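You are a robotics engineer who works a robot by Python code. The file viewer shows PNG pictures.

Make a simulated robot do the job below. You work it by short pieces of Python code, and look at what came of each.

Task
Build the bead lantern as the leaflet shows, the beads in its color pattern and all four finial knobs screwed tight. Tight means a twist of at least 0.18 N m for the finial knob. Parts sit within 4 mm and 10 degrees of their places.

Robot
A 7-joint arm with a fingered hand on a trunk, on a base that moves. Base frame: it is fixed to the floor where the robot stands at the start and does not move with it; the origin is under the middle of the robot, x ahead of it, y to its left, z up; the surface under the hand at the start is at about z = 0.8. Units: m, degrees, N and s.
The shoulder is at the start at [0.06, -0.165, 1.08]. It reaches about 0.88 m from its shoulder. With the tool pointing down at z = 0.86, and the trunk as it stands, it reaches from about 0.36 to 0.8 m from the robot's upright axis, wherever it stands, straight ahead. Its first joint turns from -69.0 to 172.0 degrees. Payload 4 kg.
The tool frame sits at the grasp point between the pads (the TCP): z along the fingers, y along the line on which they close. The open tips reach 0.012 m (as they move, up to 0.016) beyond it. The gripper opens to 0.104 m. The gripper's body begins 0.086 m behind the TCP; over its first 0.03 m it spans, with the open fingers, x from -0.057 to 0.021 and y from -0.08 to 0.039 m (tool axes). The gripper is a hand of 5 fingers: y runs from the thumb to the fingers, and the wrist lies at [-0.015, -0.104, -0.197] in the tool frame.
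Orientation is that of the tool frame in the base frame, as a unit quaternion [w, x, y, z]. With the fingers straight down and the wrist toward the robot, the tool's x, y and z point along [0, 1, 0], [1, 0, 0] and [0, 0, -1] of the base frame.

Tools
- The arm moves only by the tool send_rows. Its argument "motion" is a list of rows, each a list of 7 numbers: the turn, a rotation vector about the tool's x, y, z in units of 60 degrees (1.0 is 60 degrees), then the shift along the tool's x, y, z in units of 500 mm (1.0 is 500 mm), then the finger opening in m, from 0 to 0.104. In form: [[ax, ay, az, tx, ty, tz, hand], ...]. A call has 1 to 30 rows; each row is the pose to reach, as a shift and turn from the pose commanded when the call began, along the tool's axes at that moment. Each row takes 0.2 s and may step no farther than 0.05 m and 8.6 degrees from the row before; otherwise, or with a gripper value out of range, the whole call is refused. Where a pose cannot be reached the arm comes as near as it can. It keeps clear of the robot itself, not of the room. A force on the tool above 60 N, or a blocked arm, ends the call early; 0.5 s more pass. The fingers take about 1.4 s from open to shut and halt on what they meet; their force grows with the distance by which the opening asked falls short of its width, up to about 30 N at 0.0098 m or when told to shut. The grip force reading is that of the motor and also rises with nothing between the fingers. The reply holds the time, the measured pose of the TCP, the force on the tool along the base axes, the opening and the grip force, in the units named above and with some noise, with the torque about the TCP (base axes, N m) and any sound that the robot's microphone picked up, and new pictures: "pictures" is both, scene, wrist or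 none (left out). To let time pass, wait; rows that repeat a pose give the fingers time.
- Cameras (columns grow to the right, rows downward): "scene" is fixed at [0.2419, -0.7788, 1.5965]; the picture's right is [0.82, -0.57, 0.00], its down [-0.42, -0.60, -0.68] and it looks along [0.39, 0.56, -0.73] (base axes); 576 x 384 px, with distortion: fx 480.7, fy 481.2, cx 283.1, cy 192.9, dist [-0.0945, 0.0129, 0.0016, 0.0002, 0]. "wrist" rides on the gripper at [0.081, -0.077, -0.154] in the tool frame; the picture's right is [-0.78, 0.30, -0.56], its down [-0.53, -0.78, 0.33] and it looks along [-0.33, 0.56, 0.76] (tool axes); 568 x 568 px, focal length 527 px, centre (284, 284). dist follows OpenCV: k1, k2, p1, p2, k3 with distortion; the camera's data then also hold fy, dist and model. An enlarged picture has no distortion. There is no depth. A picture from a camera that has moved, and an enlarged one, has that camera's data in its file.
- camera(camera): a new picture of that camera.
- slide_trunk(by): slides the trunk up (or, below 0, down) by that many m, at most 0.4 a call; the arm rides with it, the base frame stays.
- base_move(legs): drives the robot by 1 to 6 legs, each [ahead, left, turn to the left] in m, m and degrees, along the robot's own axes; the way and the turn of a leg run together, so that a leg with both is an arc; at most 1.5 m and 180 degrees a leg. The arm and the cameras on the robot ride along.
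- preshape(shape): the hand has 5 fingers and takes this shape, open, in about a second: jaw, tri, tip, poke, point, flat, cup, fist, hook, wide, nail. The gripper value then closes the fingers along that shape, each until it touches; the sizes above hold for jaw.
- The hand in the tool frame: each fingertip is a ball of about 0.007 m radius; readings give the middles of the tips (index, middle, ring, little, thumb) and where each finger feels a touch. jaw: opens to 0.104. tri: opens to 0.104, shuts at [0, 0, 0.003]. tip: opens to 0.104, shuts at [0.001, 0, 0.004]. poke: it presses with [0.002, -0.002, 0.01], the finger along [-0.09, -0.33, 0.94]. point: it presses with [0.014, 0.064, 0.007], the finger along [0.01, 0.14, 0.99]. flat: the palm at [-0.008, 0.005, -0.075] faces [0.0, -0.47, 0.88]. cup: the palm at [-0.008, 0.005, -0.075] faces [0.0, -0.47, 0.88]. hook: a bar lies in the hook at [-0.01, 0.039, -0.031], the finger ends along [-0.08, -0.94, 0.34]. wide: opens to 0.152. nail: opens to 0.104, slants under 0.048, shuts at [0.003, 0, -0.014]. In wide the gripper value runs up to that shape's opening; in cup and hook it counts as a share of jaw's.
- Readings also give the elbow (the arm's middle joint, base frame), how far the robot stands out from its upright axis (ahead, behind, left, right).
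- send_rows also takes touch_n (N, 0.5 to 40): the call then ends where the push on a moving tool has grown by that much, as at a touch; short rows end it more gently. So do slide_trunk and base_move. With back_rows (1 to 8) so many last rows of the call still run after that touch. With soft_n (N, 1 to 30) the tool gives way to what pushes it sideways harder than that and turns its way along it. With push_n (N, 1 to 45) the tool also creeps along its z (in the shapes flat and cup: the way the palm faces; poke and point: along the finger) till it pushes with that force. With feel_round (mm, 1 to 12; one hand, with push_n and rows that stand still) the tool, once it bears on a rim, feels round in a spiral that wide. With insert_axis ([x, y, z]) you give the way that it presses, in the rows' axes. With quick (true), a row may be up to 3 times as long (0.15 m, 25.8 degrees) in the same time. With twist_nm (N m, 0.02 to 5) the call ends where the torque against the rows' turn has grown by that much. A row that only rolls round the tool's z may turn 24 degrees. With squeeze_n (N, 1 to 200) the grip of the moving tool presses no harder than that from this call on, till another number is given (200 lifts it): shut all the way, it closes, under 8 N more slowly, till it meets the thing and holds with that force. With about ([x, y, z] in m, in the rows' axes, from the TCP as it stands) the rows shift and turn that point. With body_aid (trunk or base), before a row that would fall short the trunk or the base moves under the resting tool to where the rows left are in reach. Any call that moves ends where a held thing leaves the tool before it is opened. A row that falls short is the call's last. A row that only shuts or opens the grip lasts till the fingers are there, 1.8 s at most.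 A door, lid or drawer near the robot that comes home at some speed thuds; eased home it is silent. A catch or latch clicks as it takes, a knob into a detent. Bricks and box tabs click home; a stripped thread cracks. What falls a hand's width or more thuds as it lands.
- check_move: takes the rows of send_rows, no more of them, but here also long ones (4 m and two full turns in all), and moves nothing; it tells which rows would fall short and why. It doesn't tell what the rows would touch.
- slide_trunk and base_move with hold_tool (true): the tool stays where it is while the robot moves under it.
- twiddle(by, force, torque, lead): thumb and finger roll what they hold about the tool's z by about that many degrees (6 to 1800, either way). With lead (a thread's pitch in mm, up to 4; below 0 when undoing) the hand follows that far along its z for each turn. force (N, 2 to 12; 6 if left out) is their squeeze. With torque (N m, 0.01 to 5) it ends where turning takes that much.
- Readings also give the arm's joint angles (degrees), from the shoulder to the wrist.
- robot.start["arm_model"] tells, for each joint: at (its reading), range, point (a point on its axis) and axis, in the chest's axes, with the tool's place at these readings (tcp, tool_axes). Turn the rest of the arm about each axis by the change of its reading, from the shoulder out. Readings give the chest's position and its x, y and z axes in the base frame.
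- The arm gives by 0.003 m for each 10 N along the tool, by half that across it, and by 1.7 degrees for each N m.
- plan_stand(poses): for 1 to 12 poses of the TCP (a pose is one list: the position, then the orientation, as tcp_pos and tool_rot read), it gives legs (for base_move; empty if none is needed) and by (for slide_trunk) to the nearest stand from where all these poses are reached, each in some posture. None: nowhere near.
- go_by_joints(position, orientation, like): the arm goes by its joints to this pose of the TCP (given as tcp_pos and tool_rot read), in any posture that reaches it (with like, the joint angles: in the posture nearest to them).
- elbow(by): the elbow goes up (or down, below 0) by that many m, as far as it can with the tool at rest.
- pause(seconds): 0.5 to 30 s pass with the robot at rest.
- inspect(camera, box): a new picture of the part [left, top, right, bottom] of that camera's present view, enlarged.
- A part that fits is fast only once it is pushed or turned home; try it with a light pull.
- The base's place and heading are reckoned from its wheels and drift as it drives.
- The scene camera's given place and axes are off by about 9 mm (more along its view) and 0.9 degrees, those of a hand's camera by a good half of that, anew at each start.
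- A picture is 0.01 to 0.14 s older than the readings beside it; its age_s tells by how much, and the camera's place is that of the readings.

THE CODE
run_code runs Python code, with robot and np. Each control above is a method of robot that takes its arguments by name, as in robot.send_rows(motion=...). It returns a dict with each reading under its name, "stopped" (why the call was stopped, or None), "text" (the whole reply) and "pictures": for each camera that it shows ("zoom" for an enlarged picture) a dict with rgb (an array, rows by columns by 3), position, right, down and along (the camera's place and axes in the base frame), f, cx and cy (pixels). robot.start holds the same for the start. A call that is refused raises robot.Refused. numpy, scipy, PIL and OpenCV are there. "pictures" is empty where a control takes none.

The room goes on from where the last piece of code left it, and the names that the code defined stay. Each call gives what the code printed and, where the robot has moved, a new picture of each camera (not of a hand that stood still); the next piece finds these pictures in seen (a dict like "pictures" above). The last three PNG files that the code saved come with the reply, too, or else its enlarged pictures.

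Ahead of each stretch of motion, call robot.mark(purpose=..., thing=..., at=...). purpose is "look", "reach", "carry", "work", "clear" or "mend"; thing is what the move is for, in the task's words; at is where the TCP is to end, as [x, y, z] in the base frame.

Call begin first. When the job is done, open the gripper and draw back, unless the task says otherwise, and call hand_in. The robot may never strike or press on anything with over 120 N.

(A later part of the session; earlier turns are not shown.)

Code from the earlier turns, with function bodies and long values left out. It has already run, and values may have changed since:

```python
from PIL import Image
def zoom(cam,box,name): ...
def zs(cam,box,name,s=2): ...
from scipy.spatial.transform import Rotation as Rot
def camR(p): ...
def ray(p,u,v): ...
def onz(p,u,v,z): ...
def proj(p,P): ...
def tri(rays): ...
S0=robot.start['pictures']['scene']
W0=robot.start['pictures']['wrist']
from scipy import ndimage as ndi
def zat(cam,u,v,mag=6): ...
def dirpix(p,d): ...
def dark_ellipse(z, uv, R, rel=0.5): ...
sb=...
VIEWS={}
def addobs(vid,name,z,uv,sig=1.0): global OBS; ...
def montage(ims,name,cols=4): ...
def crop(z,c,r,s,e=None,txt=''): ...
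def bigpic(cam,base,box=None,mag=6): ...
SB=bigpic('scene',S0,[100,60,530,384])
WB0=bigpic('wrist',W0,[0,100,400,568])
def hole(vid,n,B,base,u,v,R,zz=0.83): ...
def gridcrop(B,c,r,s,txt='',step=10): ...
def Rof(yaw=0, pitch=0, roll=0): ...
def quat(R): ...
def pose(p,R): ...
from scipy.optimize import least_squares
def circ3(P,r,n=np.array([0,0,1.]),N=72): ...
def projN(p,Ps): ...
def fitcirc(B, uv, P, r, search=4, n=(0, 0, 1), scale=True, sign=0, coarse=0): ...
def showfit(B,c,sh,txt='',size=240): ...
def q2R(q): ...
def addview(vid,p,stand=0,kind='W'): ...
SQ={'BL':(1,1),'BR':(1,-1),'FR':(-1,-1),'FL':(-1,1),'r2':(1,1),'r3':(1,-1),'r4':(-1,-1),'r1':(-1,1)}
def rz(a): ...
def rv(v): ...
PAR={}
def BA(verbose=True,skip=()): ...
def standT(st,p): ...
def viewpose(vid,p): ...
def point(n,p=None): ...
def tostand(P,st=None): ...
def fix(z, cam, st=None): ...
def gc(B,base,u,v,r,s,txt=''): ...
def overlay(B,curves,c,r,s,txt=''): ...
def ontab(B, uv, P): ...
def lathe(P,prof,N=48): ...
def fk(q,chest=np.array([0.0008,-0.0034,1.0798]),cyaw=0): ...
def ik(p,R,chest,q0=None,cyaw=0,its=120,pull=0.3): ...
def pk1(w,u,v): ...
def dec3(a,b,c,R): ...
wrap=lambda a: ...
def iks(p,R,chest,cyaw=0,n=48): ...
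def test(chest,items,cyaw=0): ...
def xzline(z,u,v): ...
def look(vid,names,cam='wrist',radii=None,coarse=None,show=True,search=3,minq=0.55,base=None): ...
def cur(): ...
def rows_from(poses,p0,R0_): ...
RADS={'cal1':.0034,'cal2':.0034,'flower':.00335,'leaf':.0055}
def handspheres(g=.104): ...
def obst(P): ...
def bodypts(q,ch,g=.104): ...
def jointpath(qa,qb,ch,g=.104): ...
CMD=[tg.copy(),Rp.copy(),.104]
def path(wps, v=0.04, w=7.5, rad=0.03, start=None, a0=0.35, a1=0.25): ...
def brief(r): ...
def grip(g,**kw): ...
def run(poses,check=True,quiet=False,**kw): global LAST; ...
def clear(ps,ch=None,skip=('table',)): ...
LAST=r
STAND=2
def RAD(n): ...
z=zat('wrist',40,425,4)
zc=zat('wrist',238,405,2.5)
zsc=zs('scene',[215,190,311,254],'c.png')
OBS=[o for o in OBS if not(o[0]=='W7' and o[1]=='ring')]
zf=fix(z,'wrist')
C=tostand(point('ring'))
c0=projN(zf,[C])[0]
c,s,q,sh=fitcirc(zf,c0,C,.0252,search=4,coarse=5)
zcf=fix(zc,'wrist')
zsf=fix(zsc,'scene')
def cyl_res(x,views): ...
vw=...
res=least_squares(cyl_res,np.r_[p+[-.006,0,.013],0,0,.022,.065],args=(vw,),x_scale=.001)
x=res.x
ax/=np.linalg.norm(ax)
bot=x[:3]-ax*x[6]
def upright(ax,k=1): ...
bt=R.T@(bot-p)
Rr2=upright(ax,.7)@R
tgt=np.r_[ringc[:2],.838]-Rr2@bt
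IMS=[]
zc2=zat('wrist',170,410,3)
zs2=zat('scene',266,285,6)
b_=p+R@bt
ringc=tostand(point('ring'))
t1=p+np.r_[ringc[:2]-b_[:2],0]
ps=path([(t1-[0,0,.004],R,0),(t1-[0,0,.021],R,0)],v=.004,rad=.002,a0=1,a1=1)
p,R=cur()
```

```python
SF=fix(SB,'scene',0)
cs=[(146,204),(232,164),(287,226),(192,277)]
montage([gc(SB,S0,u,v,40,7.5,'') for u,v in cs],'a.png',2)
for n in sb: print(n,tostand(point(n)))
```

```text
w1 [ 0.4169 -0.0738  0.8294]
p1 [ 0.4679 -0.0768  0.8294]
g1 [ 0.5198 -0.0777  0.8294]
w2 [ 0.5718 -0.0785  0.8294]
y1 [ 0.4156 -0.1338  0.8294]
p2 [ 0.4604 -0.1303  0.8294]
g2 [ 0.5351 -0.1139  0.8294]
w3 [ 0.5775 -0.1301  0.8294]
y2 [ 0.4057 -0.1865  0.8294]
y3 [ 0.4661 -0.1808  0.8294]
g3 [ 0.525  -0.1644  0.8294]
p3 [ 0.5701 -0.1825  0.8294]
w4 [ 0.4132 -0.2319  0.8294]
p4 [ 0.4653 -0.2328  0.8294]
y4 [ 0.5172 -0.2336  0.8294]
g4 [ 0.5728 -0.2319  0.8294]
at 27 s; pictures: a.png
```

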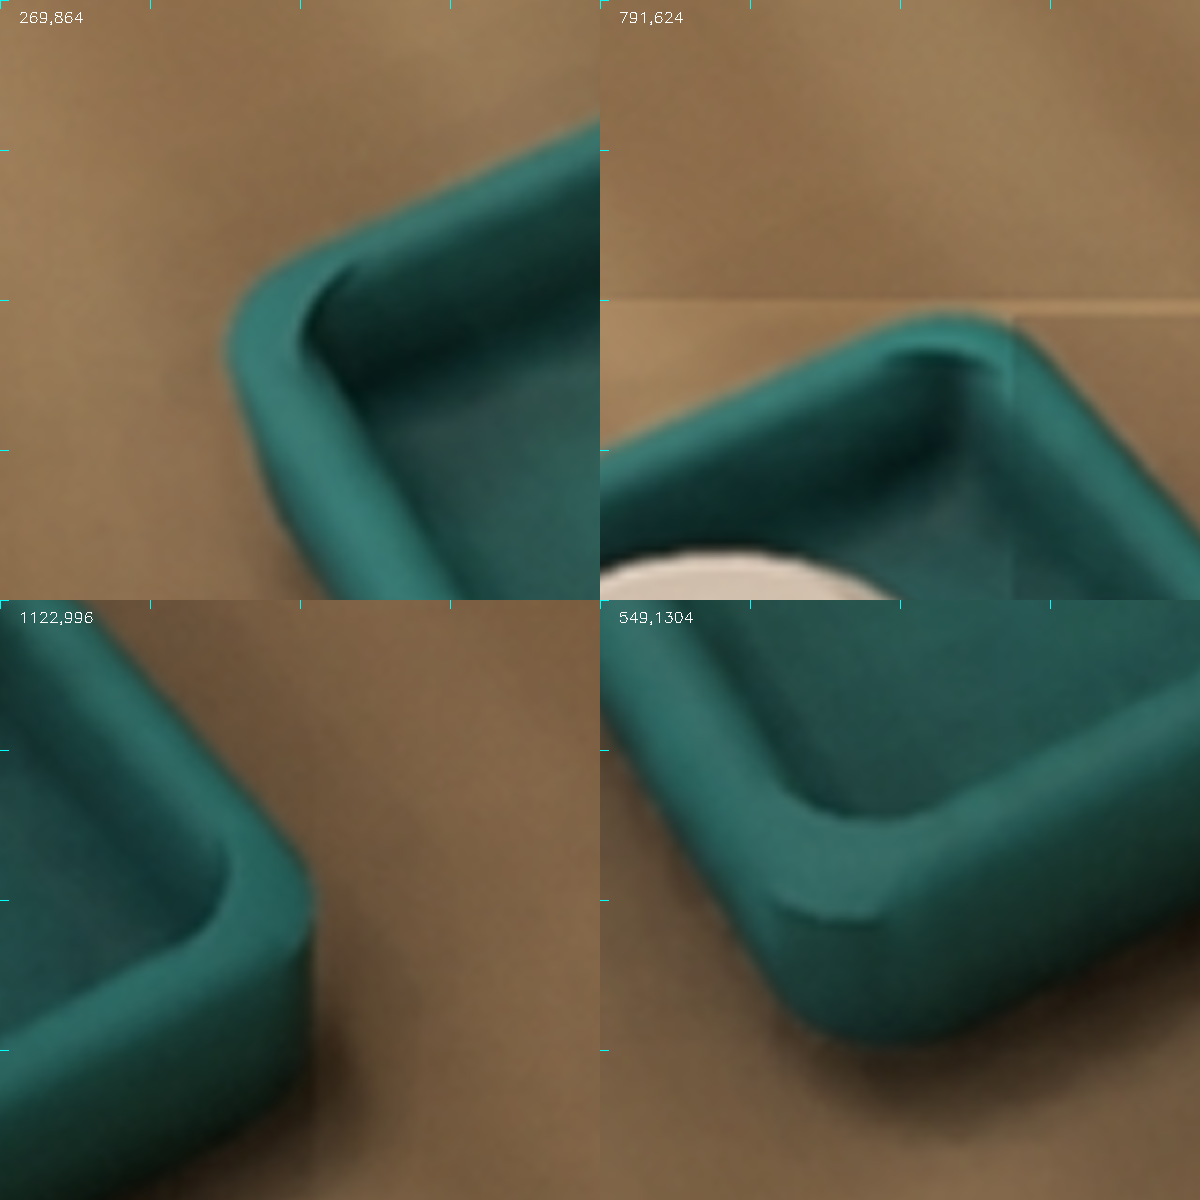

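```python
SF=fix(SB,'scene')
RIM=np.array([onz(SF,*uv,.81) for uv in[(263,867.3),(799.7,626.7),(1120.7,995.3),(541,1302)]]);print(RIM)
BP={n:tostand(point(n))-[0,0,.0135] for n in sb}
CH=np.array(LAST['chest position'])
def segd(P,a,b):
    t=np.clip((P-a)@(b-a)/((b-a)@(b-a)),0,1);return np.linalg.norm(P-a-np.outer(t,b-a),axis=1)
def fing(g):
    h=g/2+.0075
    return np.array([[.009,h,.0037],[-.009,h,.0037],[.001,-h-.001,.0037],[.009,h+.011,-.013],[-.009,h+.011,-.013],[.001,-h-.012,-.013],[.009,h+.005,-.004],[-.009,h+.005,-.004],[.001,-h-.006,-.004]]),np.array([.0075]*3+[.0095]*3+[.008]*3)
YAWS=np.arange(-40,96,5)
CL={};RM={}
for n in sb:
    for y in YAWS:
        f,rad=fing(.042);P=BP[n]+[0,0,.0037]+f@Rof(y).T
        CL[n,y]={m:(np.linalg.norm(P-BP[m],axis=1)-rad-.0157).min() for m in sb if m!=n}
        rim=min((segd(P,RIM[i]-[0,0,.002],RIM[(i+1)%4]-[0,0,.002])-rad-.002).min() for i in range(4))+.002
        hs,hr=handspheres(.042);pc=(obst(BP[n]+hs@Rof(y).T)['posts']-hr).min()
        s=[t for t in iks(BP[n]+[0,0,.004],Rof(y),CH,n=16) if t[1][1]<88 and t[1][0]>0 and t[1][5]<0]
        RM[n,y]=(rim,pc,s[0][0] if s else -1)
SEQ=list(zip('ygwp'+'gwpy'+'wpyg'+'pygw',['BL','BR','FR','FL']*4))
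def search(seq,left,y0=10):
    beam=[(0,tuple(),frozenset(left))]
    for col,post in seq:
        nb={}
        for c,pl,rem in beam:
            for n in rem:
                if n[0]!=col:continue
                best=None
                for y in YAWS:
                    rim,pc,mg=RM[n,y]
                    if pc<.015 or mg<14:continue
                    cl=min([CL[n,y][m] for m in rem if m!=n]+[rim,.02])
                    k=(max(0,.007-cl)*1000)**2*3+(abs(y-20)/20)**1.5+max(0,24-mg)*.15
                    if best is None or k<best[0]:best=(k,y,cl)
                if best is None:continue
                key=rem-{n};cand=(c+best[0],pl+((n,int(best[1]),round(best[2]*1000,1),post),),key)
                if key not in nb or cand[0]<nb[key][0]:nb[key]=cand
        beam=sorted(nb.values(),key=lambda t:t[0])[:400]
    return beam[0]
c,PLAN,_=search(SEQ,list(sb));print(c)
for x in PLAN:print(x,np.round(RM[x[0],x[1]],3))
```

```text
[[ 0.3844 -0.0429  0.81  ]
 [ 0.6052 -0.0453  0.81  ]
 [ 0.602  -0.2652  0.81  ]
 [ 0.3815 -0.2624  0.81  ]]
396.61549098023005
('y3', -20, np.float64(7.8), 'BL') [ 0.042  0.093 24.591]
('g4', -40, np.float64(0.6), 'BR') [ 0.001  0.041 28.586]
('w2', -40, np.float64(1.8), 'FR') [ 0.002  0.189 27.726]
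('p3', 40, np.float64(2.2), 'FL') [ 0.002  0.037 55.614]
('g2', 40, np.float64(8.1), 'BL') [ 0.032  0.098 46.324]
('w3', 80, np.float64(7.7), 'BR') [ 0.008  0.06  50.308]
('p2', -35, np.float64(6.9), 'FR') [ 0.041  0.139 21.404]
('y4', -30, np.float64(4.2), 'FL') [ 0.004  0.035 30.569]
('w4', 40, np.float64(3.2), 'BL') [ 0.004  0.016 22.577]
('p4', 15, np.float64(17.5), 'BR') [ 0.017  0.016 25.983]
('y1', 50, np.float64(7.2), 'FR') [ 0.008  0.076 23.222]
('g1', -35, np.float64(8.4), 'FL') [ 0.01   0.188 25.053]
('p1', -35, np.float64(6.6), 'BL') [ 0.01   0.193 23.117]
('y2', 70, np.float64(7.3), 'BR') [ 0.007  0.021 29.827]
('g3', 20, 20.0, 'FR') [ 0.036  0.072 38.601]
('w1', -40, np.float64(5.8), 'FL') [ 0.006  0.192 22.216]
at 27 s; pictures: none, as the robot has not moved
```

```python
YAWS=np.arange(-50,106,5)
def tables():
    for n in BP:
        for y in YAWS:
            f,rad=fing(.040);P=BP[n]+[0,0,.0037]+f@Rof(y).T
            CL[n,y]={m:(np.linalg.norm(P-BP[m],axis=1)-rad-.0157).min() for m in BP if m!=n}
            rim=min((segd(P,RIM[i]-[0,0,.002],RIM[(i+1)%4]-[0,0,.002])-rad-.002).min() for i in range(4))+.002
            hs,hr=handspheres(.040);pc=(obst(BP[n]+hs@Rof(y).T)['posts']-hr).min()
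            s=[t for t in iks(BP[n]+[0,0,.004],Rof(y),CH,n=16) if t[1][1]<88 and t[1][0]>0 and t[1][5]<0]
            RM[n,y]=(rim,pc,s[0][0] if s else -1)
tables()
LAY=[dict(zip(c,['BL','BR','FR','FL'])) for c in('ygwp','gwpy','wpyg','pygw')]
def search(left,y0=10):
    beam=[(0,tuple(),frozenset(left),y0)]
    for k in range(16-len(left),16):
        nb={};L=k//4
        for c,pl,rem,yl in beam:
            for n in rem:
                if sum(m[0]==n[0] for m in rem)!=4-L:continue
                best=None
                for y in YAWS:
                    rim,pc,mg=RM[n,y]
                    if pc<.018 or mg<16:continue
                    cl=min([CL[n,y][m] for m in rem if m!=n]+[rim,.02])
                    kk=(max(0,.007-cl)*1000)**2*2+(abs(y-15)/20)**1.5+abs(y-yl)/30+max(0,24-mg)*.15
                    if best is None or kk<best[0]:best=(kk,y,cl)
                if best is None:continue
                key=rem-{n};cand=(c+best[0],pl+((n,int(best[1]),round(float(best[2])*1000,1),LAY[L][n[0]]),),key,best[1])
                kk=(key,best[1]//20)
                if kk not in nb or cand[0]<nb[kk][0]:nb[kk]=cand
        beam=sorted(nb.values(),key=lambda t:t[0])[:500]
    return beam[0]
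c,PLAN,_,_=search(list(sb));print(c)
for x in PLAN:print(x,np.round(RM[x[0],x[1]],3))
```

```text
248.17587099989717
('y3', -20, 8.1, 'BL') [ 0.043  0.093 24.591]
('w2', -40, 2.3, 'FR') [ 0.002  0.189 27.726]
('g1', 30, 5.3, 'BR') [ 0.006  0.137 40.955]
('p1', 30, 5.9, 'FL') [ 0.006  0.14  29.716]
('g2', 40, 7.9, 'BL') [ 0.032  0.098 46.324]
('p2', 50, 8.1, 'FR') [ 0.047  0.067 32.596]
('y1', 50, 7.6, 'FL') [ 0.008  0.076 23.222]
('w1', -40, 6.4, 'BR') [ 0.006  0.192 22.216]
('g4', -50, 1.7, 'FL') [ 0.002  0.04  29.324]
('y4', -30, 4.6, 'FR') [ 0.005  0.035 30.569]
('p4', -30, 4.8, 'BR') [ 0.005  0.045 24.815]
('w4', 35, 3.4, 'BL') [ 0.003  0.021 20.948]
('g3', 65, 7.5, 'FR') [ 0.05   0.039 54.369]
('p3', -50, 3.9, 'BL') [ 0.004  0.087 28.597]
('y2', 70, 7.5, 'BR') [ 0.008  0.021 29.827]
('w3', 80, 7.9, 'FL') [ 0.008  0.06  50.308]
at 27 s; pictures: none, as the robot has not moved
```

```python
def search(left,y0=10):
    beam=[(0,tuple(),frozenset(left),y0)]
    for k in range(16-len(left),16):
        nb={};L=k//4
        for c,pl,rem,yl in beam:
            for n in rem:
                if sum(m[0]==n[0] for m in rem)!=4-L:continue
                best=None
                for y in YAWS:
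                    rim,pc,mg=RM[n,y]
                    if pc<.018 or mg<16:continue
                    cl=min([CL[n,y][m] for m in rem if m!=n]+[.02])
                    kk=(max(0,.007-cl)*1000)**2*2+(max(0,.004-rim)*1000)**2*.35+(abs(y-15)/20)**1.5+max(0,24-mg)*.15
                    if best is None or kk<best[0]:best=(kk,y,cl)
                if best is None:continue
                key=rem-{n};cand=(c+best[0],pl+((n,int(best[1]),round(float(best[2])*1000,1),LAY[L][n[0]]),),key,best[1])
                if key not in nb or cand[0]<nb[key][0]:nb[key]=cand
        beam=sorted(nb.values(),key=lambda t:t[0])[:700]
    return beam[0]
c,PLAN,_,_=search(list(sb));print(c)
for x in PLAN:print(x,np.round(RM[x[0],x[1]],3))
w=robot.camera(camera='wrist')['pictures']['wrist'];p,R=cur();print(R.T@(w['position']-p),w['position'],seen['wrist']['position'])
MT=np.array([.0815,-.0765,-.1543]);MR=Rot.from_matrix(R.T@camR(w)).as_matrix();print(MR)
for v in VIEWS:
    if v!='S':Rt=VIEWS[v]['R']@MR.T;print(v,VIEWS[v]['pos']-Rt@MT)
```

```text
38.241091137599476
('g1', 50, 8.7, 'BR') [ 0.003  0.12  46.596]
('p1', 35, 8.6, 'FL') [ 0.005  0.133 30.715]
('w1', 30, 20.0, 'FR') [ 0.004  0.157 19.59 ]
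('y4', -40, 6.7, 'BL') [ 0.002  0.04  24.243]
('p2', 50, 8.1, 'FR') [ 0.047  0.067 32.596]
('y1', 35, 15.9, 'FL') [ 0.004  0.099 18.93 ]
('w2', 0, 13.6, 'BR') [ 0.002  0.186 47.329]
('g4', 15, 19.8, 'BL') [ 0.     0.02  49.898]
('p3', 35, 7.2, 'BR') [ 0.002  0.042 53.751]
('y2', 60, 7.6, 'FR') [ 0.004  0.029 25.995]
('w3', 65, 13.4, 'BL') [ 0.003  0.058 59.345]
('g2', 15, 20.0, 'FL') [ 0.029  0.126 40.84 ]
('p4', -35, 8.9, 'BL') [ 0.004  0.045 24.273]
('g3', -5, 8.0, 'FR') [ 0.037  0.103 36.321]
('y3', 15, 20.0, 'BR') [ 0.042  0.065 25.09 ]
('w4', 35, 20.0, 'FL') [ 0.003  0.021 20.948]
[ 0.0815 -0.0763 -0.1547] [ 0.391  -0.281   1.0087] [ 0.391  -0.281   1.0087]
[[-0.7765 -0.5337 -0.335 ]
 [ 0.2941 -0.7771  0.5564]
 [-0.5573  0.3335  0.7603]]
W0 [ 0.451  -0.263   1.1357]
W1 [ 0.702  -0.4182  1.136 ]
W2 [ 0.9226 -0.3739  0.9334]
W4 [ 0.9256 -0.3343  0.915 ]
W5 [ 0.9468 -0.3442  0.851 ]
W6 [ 0.7849 -0.485   1.0346]
W7 [ 0.4768 -0.3808  1.0338]
W8 [ 0.4813 -0.3887  0.8903]
at 27 s; pictures: none, as the robot has not moved
```

```python
READ={'W0':[.4507,-.2633,1.1357],'W1':[.7029,-.417,1.1349],'W2':[.9215,-.3729,.934],'W4':[.9248,-.3341,.916],'W5':[.947,-.3421,.852],'W6':[.7859,-.4853,1.0344],'W7':[.4772,-.3805,1.0341],'W8':[.4815,-.3877,.8903]}
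for v in READ:
    V=VIEWS[v];V['read']=np.array(READ[v]);V.setdefault('pos0',V['pos'].copy());print(v,V['R'].T@(V['pos0']-V['read'])*1000)
MC=np.mean([VIEWS[v]['R'].T@(VIEWS[v]['pos0']-VIEWS[v]['read']) for v in READ],0)
BA();print({k:np.round(v*1000,1).tolist() for k,v in PAR.items() if k[0]=='v'})
for v in READ: VIEWS[v]['pos']=VIEWS[v]['read']+VIEWS[v]['R']@MC
BA();print({k:np.round(v*1000,1).tolist() for k,v in PAR.items() if k[0]=='v'})
for v in READ: VIEWS[v]['pos']=VIEWS[v]['pos0'].copy()
BA(False)
for i in range(3):
    w=robot.camera(camera='wrist');print(w['text'],w['pictures']['wrist']['position'],w['pictures']['wrist']['along'],w['pictures']['wrist']['age_s'])
```

```text
W0 [   0.0981  -35.8577 -187.1278]
W1 [   1.4878  -34.5559 -188.0886]
W2 [   0.3843  -34.0141 -186.7142]
W4 [   0.0177  -34.6379 -186.1886]
W5 [  -1.2439  -33.8117 -187.7783]
W6 [  -0.2072  -35.0008 -188.0637]
W7 [   0.0687  -34.9978 -187.0683]
W8 [   0.7496  -34.7591 -186.8564]
status 2 2
S [-0.0008  0.005   0.016  -0.0044 -0.0028 -0.0051] +- [0.0023 0.0018 0.0027 0.001  0.0023 0.0025]
W [ 0.0024 -0.0011  0.0016  0.003   0.0002 -0.0007] +- [0.0018 0.0008 0.0018 0.0023 0.0015 0.0024]
base [ 0.4765 -0.3858 -0.0013  0.9497  0.8223] +- [0.001  0.0008 0.0033 0.0026 0.0027]
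side [0.116] +- [0.0003]
zb [0.8294] +- [0.0026]
roof [0.5159 0.073  0.0264 0.8066] +- [0.0011 0.0018 0.0036 0.0031]
st1 [ 0.0003  0.0053 -0.0062] +- [0.0013 0.0025 0.0047]
st2 [0.0038 0.001  0.0065] +- [0.0006 0.0008 0.0018]
cost 11.705039565915843 59 []
view noise {}
{'vW0': [-0.0, -0.0, -0.0, 0.2, -0.6, -0.1], 'vW1': [0.1, 0.2, 0.0, 0.8, -0.7, 0.5], 'vW2': [0.1, -0.2, -0.4, -1.1, 0.0, -0.6], 'vW4': [0.2, -0.2, -0.0, -0.3, -0.3, -0.3], 'vW5': [-0.3, 0.4, 0.3, 0.7, 0.2, 0.4], 'vW6': [-0.1, -0.1, -0.0, -0.5, 0.4, -0.2], 'vW7': [0.3, -0.2, 0.5, -0.2, 1.0, -0.1], 'vW8': [-0.3, 0.2, -0.3, -0.0, -1.0, 0.4]}
status 2 29
S [-0.0013  0.0036  0.013  -0.0041 -0.0029 -0.0054] +- [0.0023 0.0019 0.0027 0.001  0.0023 0.0025]
W [ 0.0046 -0.002  -0.0013  0.0034  0.0006 -0.0011] +- [0.0019 0.0008 0.0018 0.0023 0.0015 0.0024]
base [ 0.4754 -0.3865 -0.0012  0.9535  0.8263] +- [0.001  0.0008 0.0033 0.0026 0.0028]
side [0.1159] +- [0.0003]
zb [0.8334] +- [0.0027]
roof [0.5146 0.0718 0.0267 0.8106] +- [0.0011 0.0018 0.0037 0.0031]
st1 [-0.0011  0.0013  0.001 ] +- [0.0013 0.0024 0.0046]
st2 [ 0.0033 -0.0006  0.0063] +- [0.0006 0.0008 0.0018]
cost 11.241787843667364 59 []
view noise {}
{'vW0': [-0.0, -0.0, -0.0, 0.5, -0.4, -0.3], 'vW1': [0.2, -0.0, 0.1, -0.1, -1.2, 0.0], 'vW2': [0.4, -0.2, -0.2, -0.9, -0.7, -0.7], 'vW4': [0.2, -0.0, 0.0, -0.0, -0.3, -0.2], 'vW5': [-0.6, 0.3, 0.0, 0.2, 0.5, 0.8], 'vW6': [-0.2, 0.0, -0.1, -0.0, 0.9, 0.1], 'vW7': [0.2, 0.1, 0.3, 0.1, 1.1, -0.1], 'vW8': [-0.2, -0.1, -0.1, 0.2, -1.0, 0.4]}
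taken [ 0.391  -0.281   1.0087] [ 0.6013 -0.4402 -0.6669] 0.026
taken [ 0.391  -0.281   1.0087] [ 0.6013 -0.4402 -0.6669] 0.026
taken [ 0.391  -0.281   1.0087] [ 0.6013 -0.4402 -0.6669] 0.026
at 27 s; pictures: none, as the robot has not moved
```

```python
for v in READ: VIEWS[v]['pos']=(VIEWS[v]['pos0']+VIEWS[v]['read']+VIEWS[v]['R']@MC)/2
BA(False)
def avgpic(z):
    z=dict(z);R_=Rot.from_matrix(camR(z)).as_matrix();z['position']=(np.array(z['position'])+np.array(LAST['tcp_pos'])+R_@MC)/2;return z
_addview=addview
def look(vid,names,coarse=.003,minq=.6,verbose=True):
    base=robot.camera(camera='wrist')['pictures']['wrist'];_addview(vid,avgpic(base),STAND);out={};Bf=fix(avgpic(base),'wrist')
    for n in names:
        P=tostand(point(n));uv=proj(Bf,P)
        if not(12<uv[0]<556 and 12<uv[1]<556) or (P-Bf['position'])@Bf['along']<0.05: continue
        z=avgpic(zat('wrist',*uv));zf=fix(z,'wrist');uz=projN(zf,[P])[0];dist=(P-zf['position'])@zf['along']
        try: c,s,q,sh=fitcirc(zf,uz,P,RAD(n),search=3,coarse=int(coarse*zf['f']/dist),sign=0 if n in('BL','BR','FL','FR') else 1)
        except Exception as e: continue
        ok=q>minq and abs(s-1)<0.06
        if verbose: print(n,'off mm',np.round((onz(zf,*c,P[2])-P)[:2]*1000,2),'s %.3f q %.2f'%(s,q),ok)
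        IMS.append(showfit(z,c,sh,n+('' if ok else ' X')))
        if ok: addobs(vid,n,z,c);out[n]=onz(zf,*c,P[2])
    return out
CAND=np.r_[point('ring')[:2],.8235]
def beadc(n): return tostand(point(n))-[0,0,.0135]
LEFT=list(sb)
robot.mark(purpose='clear',thing='candle',at=[.478,-.387,.98])
r=grip(.07)
n,yaw,_,post=PLAN[0];p,R=CMD[0],CMD[1];H=beadc(n)+[0,0,.042]
ps=path([(p+[0,0,.105],Rof(8,0,-6),.07),(np.r_[H[0]-.01,H[1]-.07,.965],Rof(yaw-8),.045),(H,Rof(yaw),.040)],rad=[.03,.07])
print(len(ps),clear(ps,skip=('table','candle')))
robot.mark(purpose='reach',thing='green bead',at=(beadc(n)+[0,0,.004]).tolist())
r=run(ps);print(r['fingertips'],np.array(r['tcp_pos'])-CMD[0])
IMS=[];look('B0',['g1','w2','p1','g2','w3','r3','r2','r4']);montage(IMS,'a.png',4);BA()
```

```text
t 28.9 tcp [0.4776, -0.3867, 0.8757] F [-0.2, 0.4, 0.0] M [-0.03, 0.03, -0.02] w 0.0709 gf 0.1 q [91.5, 76.7, -94.4, 113.7, 57.2, -62.4, 36.3] stopped: None
    mean force: [0.18, 0.02, 0.29]
    joints allow a turn about the tool's z of: [140.0, -190.0]
14 {'leaflet': 0.141, 'wall': 0.428, 'posts': 0.012}
t 32.2 tcp [0.5205, -0.0762, 0.859] F [0.7, 0.2, 0.9] M [0.0, 0.01, 0.02] w 0.0386 gf 0.1 q [87.8, 41.1, -90.8, 98.7, 82.3, -51.5, 9.8] stopped: None
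    joints allow a turn about the tool's z of: [170.0, -160.0]
[[0.0092, 0.0268, 0.0037], [-0.0088, 0.0271, 0.0044], [-0.0251, -0.0072, -0.0554], [-0.0373, -0.0086, -0.0617], [-0.0004, -0.0288, 0.0031]] [ 0.0012  0.0012 -0.0008]
g1 off mm [-1.54  0.28] s 1.021 q 1.00 True
w2 off mm [-1.57  0.19] s 1.022 q 1.00 True
p1 off mm [-1.71  0.3 ] s 1.024 q 1.00 True
g2 off mm [ 0.97 -0.9 ] s 1.009 q 0.35 False
w3 off mm [ 4.14 -0.05] s 1.021 q 0.42 False
r3 off mm [-1.66  0.43] s 1.013 q 0.96 True
r2 off mm [-1.32  0.49] s 1.014 q 0.88 True
r4 off mm [-1.58  0.71] s 1.013 q 0.62 True
status 2 20
S [ 0.0011  0.0031  0.0131 -0.0043 -0.0049 -0.0073] +- [0.0017 0.0016 0.0018 0.0008 0.0018 0.0018]
W [ 0.0048 -0.0017 -0.0009  0.0051 -0.0002 -0.0033] +- [0.0015 0.0008 0.0014 0.0014 0.0011 0.0017]
base [ 0.4765 -0.3866  0.0017  0.9532  0.8259] +- [0.0009 0.0007 0.0024 0.0023 0.0024]
side [0.1159] +- [0.0002]
zb [0.833] +- [0.0023]
roof [0.5145 0.0724 0.0283 0.81  ] +- [0.0009 0.001  0.0026 0.0023]
st1 [-0.0001  0.0038 -0.0025] +- [0.0012 0.0023 0.0045]
st2 [ 0.004  -0.0001  0.0062] +- [0.0006 0.0007 0.0017]
cost 12.28087438027911 65 []
view noise {}
at 32 s; pictures: scene, wrist, a.png
```

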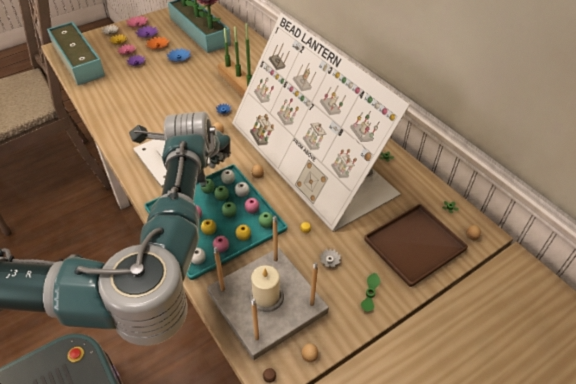

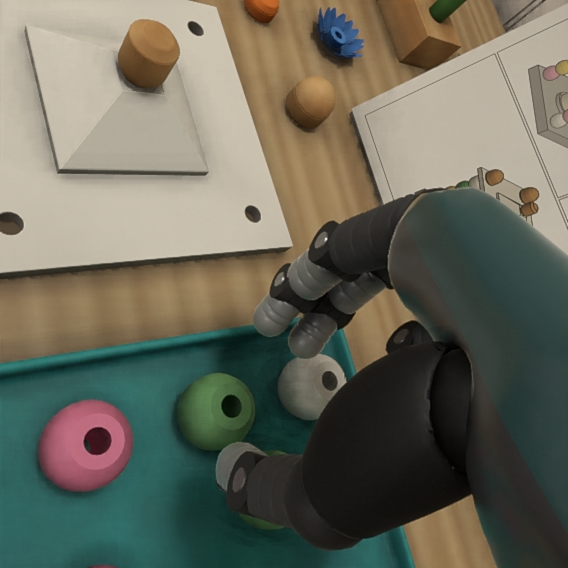

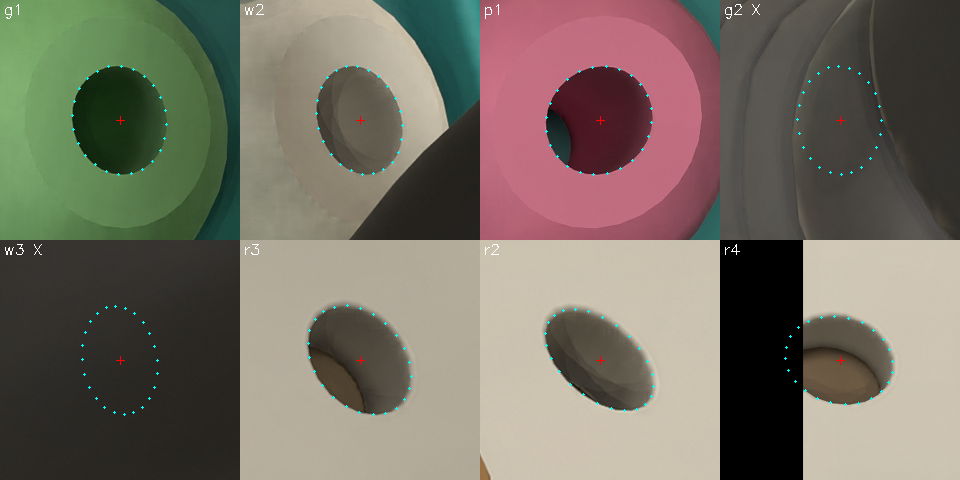

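```python
MCn=np.mean([VIEWS[v]['R'].T@(VIEWS[v]['pos0']-VIEWS[v]['read']) for v in READ],0)
p,R=cur();w=seen['wrist'];MR2=Rot.from_matrix(R.T@camR(w)).as_matrix()
MR0=Rot.from_matrix(q2R(robot.start['tool_rot']).T@camR(W0)).as_matrix()
MRS=[MR,MR2,MR0];MR=Rot.from_matrix(MRS).mean().as_matrix();print(MR,MR@MC,[np.degrees(Rot.from_matrix(MR.T@m).as_rotvec()) for m in MRS])
def toolcam(z):
    # the picture with its camera given in the tool frame
    z=dict(z);z['position']=MR@(MC+PAR['W'][:3]);z['right'],z['down'],z['along']=(MR@rv(PAR['W'][3:])).T;return z
def ballcurve(B,P,r): 
    d=P-B['position'];return circ3(P,r,d,48)
ims=[]
for B,tips,(u,v) in [(zat('wrist',290,328),LAST['fingertips'],(None,None)),(zat('wrist',240,470),LAST['fingertips'],(None,None)),(WB0,robot.start['fingertips'],(315,265))]:
    T=toolcam(B);c=np.array([284,284]) if u is None else dirpix(WB0,ray(W0,u,v))
    ims.append(overlay(T,[ballcurve(T,np.array(tips[i]),.007) for i in(0,1,4)],c,280,1.0))
montage(ims,'a.png',2)
```

```text
[[-0.7766 -0.5342 -0.3339]
 [ 0.2952 -0.7768  0.5563]
 [-0.5565  0.3335  0.761 ]] [ 0.0809 -0.0771 -0.1542] [array([-0.0167,  0.0761,  0.0285]), array([ 0.0397, -0.019 ,  0.1267]), array([-0.0229, -0.0571, -0.1552])]
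at 32 s; pictures: a.png
```

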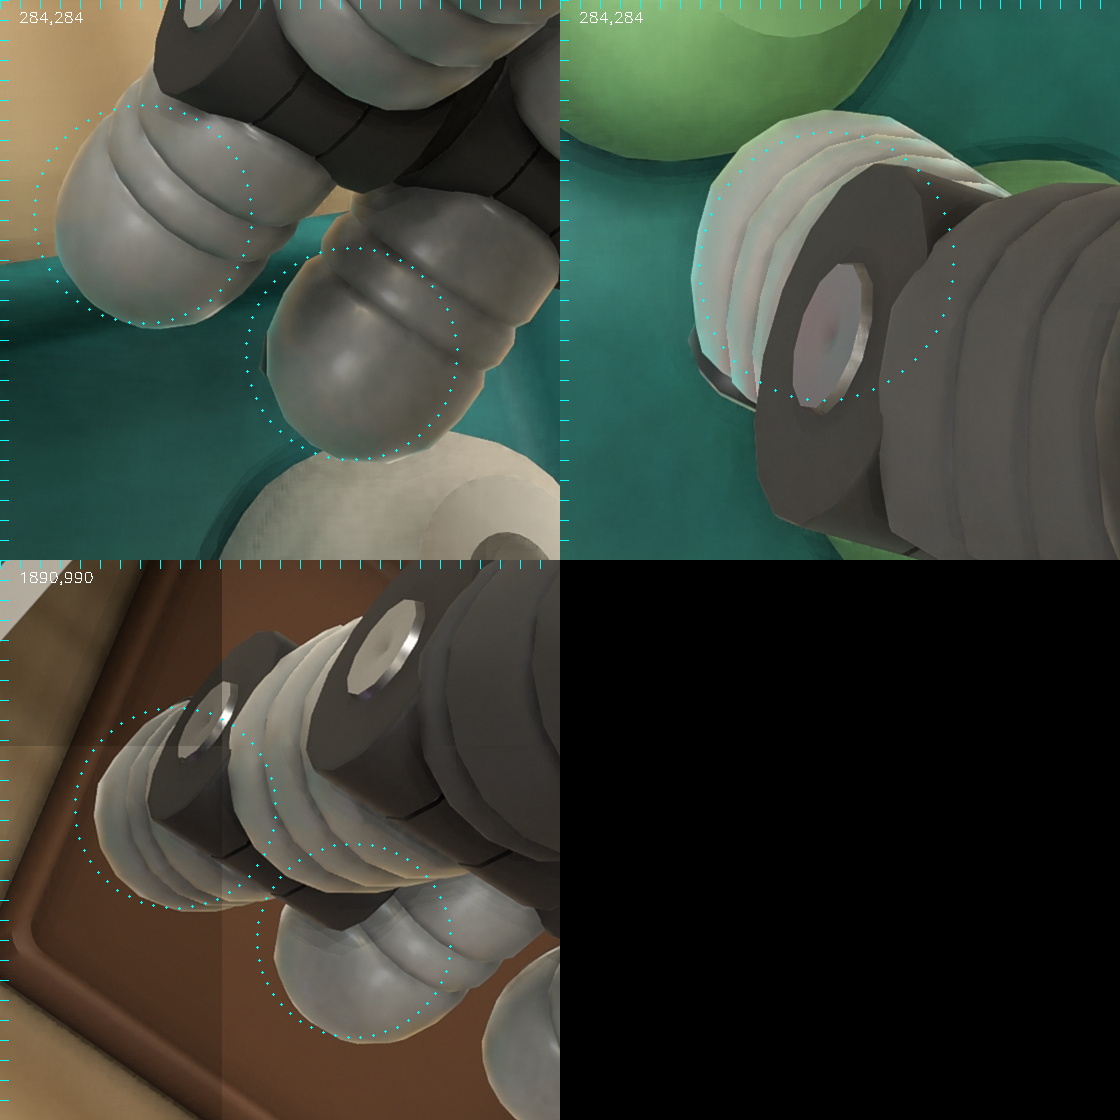

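```python
T=toolcam(w);FT=[]
for tip,du in [(LAST['fingertips'][0],(18,8)),(LAST['fingertips'][1],(18,6)),(robot.start['fingertips'][0],(17,5)),(robot.start['fingertips'][1],(17,6))]:
    c=camR(T).T@(np.array(tip)-T['position']);FT.append((np.array(tip),c[:2]/c[2]+np.array(du)/3162))
def ex_tips(p):
    o=MR@(MC+p['W'][:3]);R_=MR@rv(p['W'][3:]);out=[]
    for tip,xy in FT:
        c=R_.T@(tip-o);out+=list((c[:2]/c[2]-xy)*c[2]/.0006)
    return np.array(out)
EXTRA=[ex_tips];BA();print(ex_tips(PAR))
zb_=avgpic(zat('wrist',216,412,5));zf=fix(zb_,'wrist');P=tostand(point('g1'));print(P)
prof=[(.009,0),(.0125,-.004),(.0148,-.009),(.0155,-.0135),(.0148,-.018),(.0125,-.023),(.009,-.027)]
Image.fromarray(overlay(zf,lathe(P,prof+[(.0046,0)]),np.array([284,284]),280,2)).save('a.png')
```

```text
status 2 5
S [ 0.0021  0.0035  0.0141 -0.0043 -0.0061 -0.0082] +- [0.0015 0.001  0.0014 0.0008 0.0015 0.0016]
W [ 0.0038 -0.0018  0.0001  0.0056 -0.0005 -0.0046] +- [0.0004 0.0004 0.0006 0.0013 0.0011 0.0013]
base [ 0.4771 -0.3862  0.0031  0.9518  0.8244] +- [0.0007 0.0006 0.0022 0.0007 0.0009]
side [0.116] +- [0.0002]
zb [0.8316] +- [0.0008]
roof [0.5145 0.0732 0.0297 0.8085] +- [0.0009 0.0007 0.0024 0.0008]
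st1 [ 0.0007  0.0047 -0.0032] +- [0.0011 0.0022 0.0044]
st2 [0.0041 0.     0.0061] +- [0.0006 0.0006 0.0017]
cost 13.22448538041494 65 []
view noise {}
[-0.2    -0.3772 -0.177  -0.0791 -0.1108 -0.2344 -0.1108 -0.2753]
[ 0.5185 -0.0768  0.8316]
at 32 s; pictures: a.png
```

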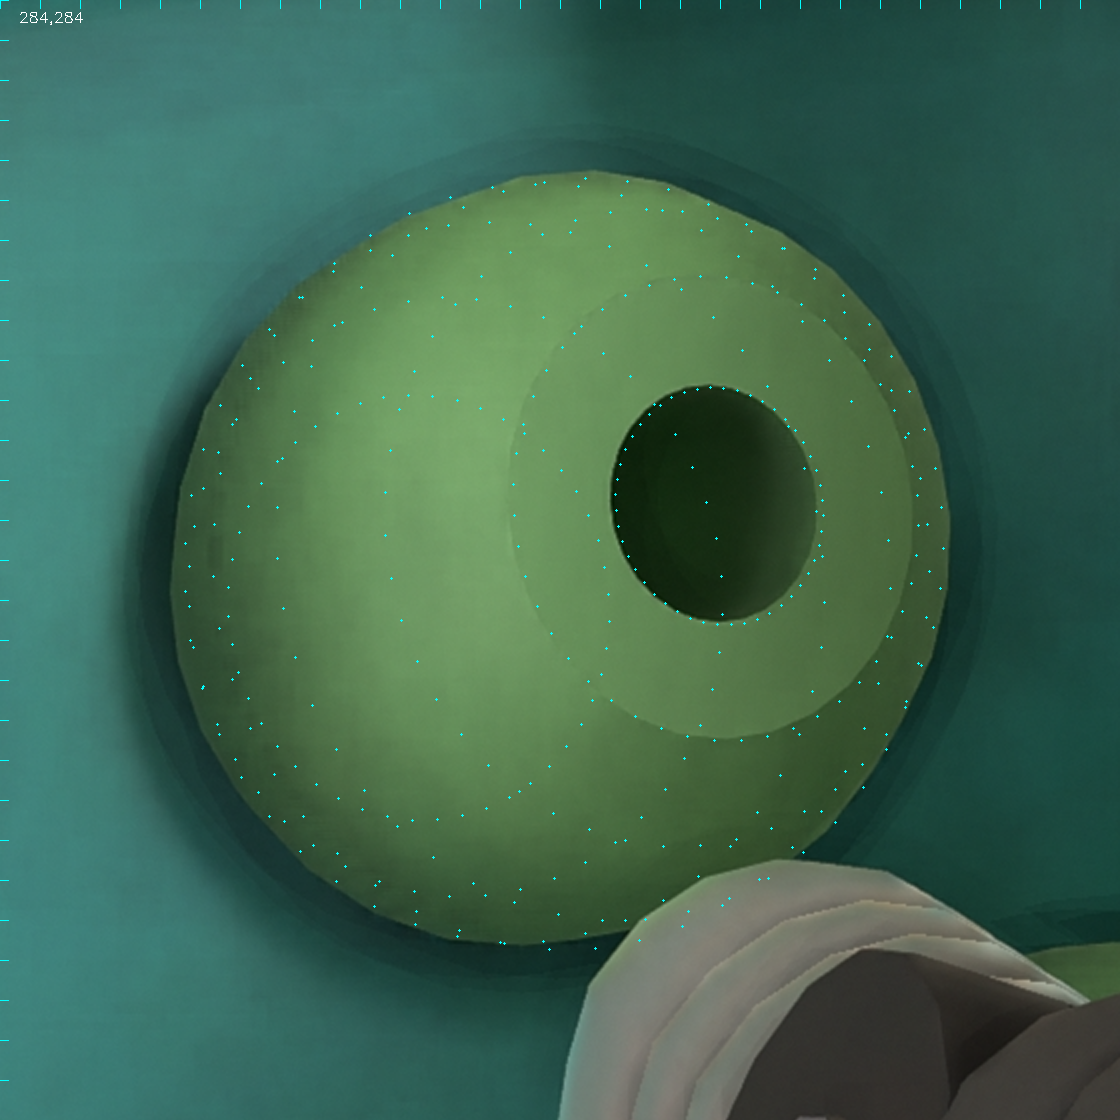

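```python
HB=.014
def beadc(n): return tostand(point(n))-[0,0,HB]
def RAD(n): return .00457 if n in sb else .00197 if n in('BL','BR','FL','FR') else .005 if n in SQ else RADS[n]
def tcp_est():
    w=robot.camera(camera='wrist')['pictures']['wrist'];Rw=Rot.from_matrix(camR(w)).as_matrix()
    p=(np.array(w['position'])-Rw@MC+np.array(LAST['tcp_pos']))/2
    R=Rot.from_matrix([Rw@MR.T,q2R(LAST['tool_rot'])]).mean().as_matrix();return p,R
def descend_grip(P,dz=0.0,sq=8,g=.040):
    p,R=tcp_est();err=p-CMD[0];G=P+[0,0,.0037+dz]+CMD[1]@[0,.0005,0]-err
    ps=path([(np.r_[G[:2],CMD[0][2]-.012],CMD[1],g),(G,CMD[1],g)],v=.005,rad=.005,a0=1,a1=1)
    ps=[ps[i] for i in sorted(set([min(2,len(ps)-1),len(ps)-1]))]
    r=run(ps,touch_n=3)
    if r['stopped']: raise RuntimeError('touch on the way down')
    print('at',np.array(r['tcp_pos'])-P)
    r=grip(0.0,squeeze_n=sq);print(r['fingertips'])
    return r
r=descend_grip(beadc('g1'))
z=zat('wrist',265,400,4);Image.fromarray(z['rgb']).resize((1136,1136),Image.LANCZOS).save('a.png')
```

```text
t 34.9 tcp [0.5175, -0.0782, 0.8219] F [0.5, -2.0, 0.7] M [0.03, -0.02, 0.0] w 0.0412 gf 0.0 q [84.1, 41.1, -91.9, 98.5, 78.6, -48.3, 9.7] stopped: None
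    touch: [[0.0132, 0.0297, 0.0077], -, -, -, -]
    joints allow a turn about the tool's z of: [170.0, -160.0]
at [-0.001  -0.0014  0.0043]
t 36.5 tcp [0.5171, -0.0781, 0.822] F [-0.5, 0.2, 0.6] M [0.01, -0.02, -0.01] w 0.022 gf 6.7 q [84.1, 41.2, -91.9, 98.6, 78.5, -48.3, 9.7] stopped: None
    mean force: [0.04, -0.13, 0.54]
    touch: [[0.0061, 0.0141, 0.0044], [-0.0069, 0.0141, 0.0045], -, -, [0.0013, -0.0142, 0.0036]]
    joints allow a turn about the tool's z of: [170.0, -160.0]
[[0.0093, 0.0187, 0.0039], [-0.0089, 0.0187, 0.0044], [-0.0249, -0.0071, -0.0601], [-0.0362, -0.0081, -0.0663], [0.0001, -0.0203, 0.0032]]
at 36 s; pictures: scene, wrist, a.png
```

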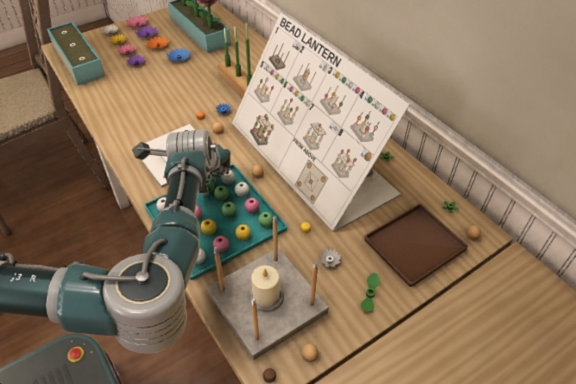

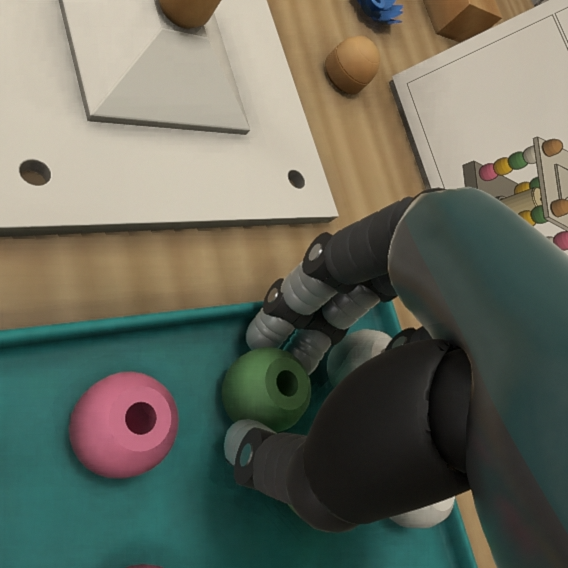

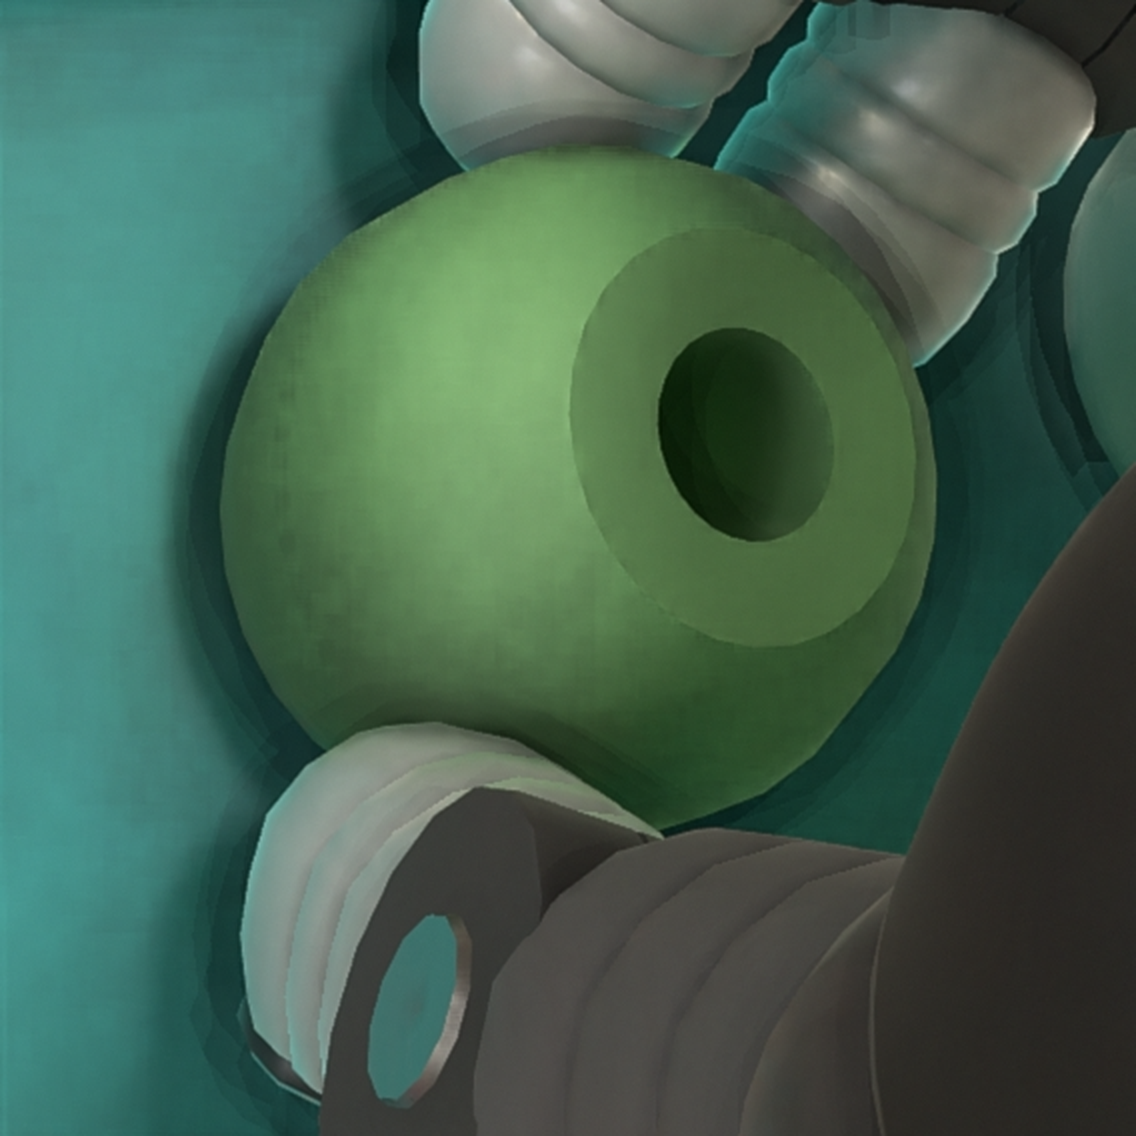

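```python
RB,CB,RH=.01560,.0171,.00457
def edges(g,Q,nr,sr,sign=0):
    t=np.arange(-sr,sr+.01,.25);X=Q[:,0,None]-.5+nr[:,0,None]*t;Y=Q[:,1,None]-.5+nr[:,1,None]*t
    pr=np.stack([ndi.map_coordinates(g[...,k],[Y,X],order=1,mode='nearest') for k in range(3)],-1)
    d=np.gradient(pr,axis=1);d=np.linalg.norm(d,axis=2) if sign==0 else np.clip(sign*d.sum(2),0,None)
    k=d.argmax(1);pk=d.max(1);w=np.clip(d-0.6*pk[:,None],0,None)*(np.abs(np.arange(len(t))-k[:,None])<8)
    off=(w*t).sum(1)/(w.sum(1)+1e-9);ok=(k>0)&(k<len(t)-1)&(pk>.5)&(Q.min(1)>sr)&(Q[:,0]<g.shape[1]-sr)&(Q[:,1]<g.shape[0]-sr)
    return Q+nr*off[:,None],ok
def normals(Q):
    tg=np.roll(Q,-1,0)-np.roll(Q,1,0);nr=np.c_[tg[:,1],-tg[:,0]];nr/=np.linalg.norm(nr,axis=1)[:,None]
    return nr if (nr*(Q-Q.mean(0))).sum()>0 else -nr
def raysN(B,Q):
    d=np.c_[(Q[:,0]-B['cx'])/B['f'],(Q[:,1]-B['cy'])/B['f'],np.ones(len(Q))]@camR(B).T;return d/np.linalg.norm(d,axis=1)[:,None]
def axis_of(x,up): 
    a=np.array([x[0],x[1],up]);return a/np.linalg.norm(a)
def sil(B,c,ax):
    S=np.eye(3)+(RB/CB-1)*np.outer(ax,ax);o=S@(B['position']-c);D=np.linalg.norm(o)
    return circ3(o*RB**2/D**2,RB*np.sqrt(1-RB**2/D**2),o,90)@np.linalg.inv(S).T+c
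def fitbead(B,c0,up=-1,ax0=(0,0),free_size=False,zprior=None):
    # B in any frame whose z is about along the bead's axis; returns centre, axis (toward the seen hole)
    g=ndi.gaussian_filter(B['rgb'].astype(float),(.9,.9,0));o=B['position']
    top=c0+HB*axis_of(ax0,up);u0=projN(B,[top])[0];dist=(top-o)@B['along']
    c,s,q,_=fitcirc(B,u0,top,RH,search=4,coarse=int(.006*B['f']/dist),sign=1,n=axis_of(ax0,up));top=onz(B,*c,top[2])
    x=np.r_[top-HB*axis_of(ax0,up),ax0,RB,HB,RH]
    for it,sr in enumerate([8,8,5,3,3]):
        ax=axis_of(x[3:5],up);Qh=projN(B,circ3(x[:3]+x[6]*ax,x[7],ax,60));Eh,okh=edges(g,Qh,normals(Qh),min(sr,5),1)
        Qs=projN(B,sil(B,x[:3],ax));Es,oks=edges(g,Qs,normals(Qs),sr*(2 if it<2 else 1))
        dh=raysN(B,Eh[okh]);ds=raysN(B,Es[oks])
        def f(x):
            ax=axis_of(x[3:5],up);t=x[:3]+x[6]*ax;P=o+dh*(((t-o)@ax)/(dh@ax))[:,None];r1=np.linalg.norm(P-t,axis=1)-x[7]
            S=np.eye(3)+(RB/CB-1)*np.outer(ax,ax);oo=S@(o-x[:3]);dd=ds@S.T;dd/=np.linalg.norm(dd,axis=1)[:,None];r2=np.linalg.norm(np.cross(dd,oo),axis=1)-x[5]
            k=1e-3 if free_size else 1e-6
            return np.r_[r1/4e-5,r2/1e-4,(x[5]-RB)/k,(x[6]-HB)/k,(x[7]-RH)/k,(x[2]-c0[2])/(zprior or .0015),(x[3:5]-ax0)/(.2 if not free_size else 1e-4)]
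        rr=least_squares(f,x,x_scale=[1e-3]*3+[.05]*2+[1e-3]*3,loss='cauchy' if it>0 else 'soft_l1',f_scale=2);x=rr.x
    n1=len(dh);inl=(float((np.abs(rr.fun[:n1])<2.5).sum()/60),float((np.abs(rr.fun[n1:n1+len(ds)])<2.5).sum()/90))
    ax=axis_of(x[3:5],up)
    return dict(c=x[:3],ax=ax,size=x[5:],inl=inl,curves=[circ3(x[:3]+x[6]*ax,x[7],ax,40),sil(B,x[:3],ax)])
fb=fitbead(zf,tostand(point('g1'))-[0,0,HB],up=1,free_size=True,zprior=1e-5);print(fb['c'],fb['ax'],fb['size'],fb['inl'])
fb=fitbead(zf,tostand(point('g1'))-[0,0,HB],up=1);print(fb['c'],fb['ax'],fb['size'],fb['inl'])
T=toolcam(z);fb2=fitbead(T,np.array([0,0,.004]));print(fb2['c'],fb2['ax'],fb2['inl'])
montage([overlay(zf,fb['curves'],np.array([284,284]),280,1),overlay(T,fb2['curves'],np.array([284,284]),280,1)],'a.png',2)
```

```text
[ 0.5186 -0.0766  0.8176] [ 0. -0.  1.] [0.0156 0.0134 0.0046] (1.0, 0.8111111111111111)
[ 0.519  -0.0766  0.8168] [-0.0196 -0.0005  0.9998] [0.0156 0.014  0.0046] (1.0, 0.8333333333333334)
[-0.0004  0.0009  0.0055] [ 0.007   0.0053 -1.    ] (1.0, 0.7)
at 36 s; pictures: a.png
```

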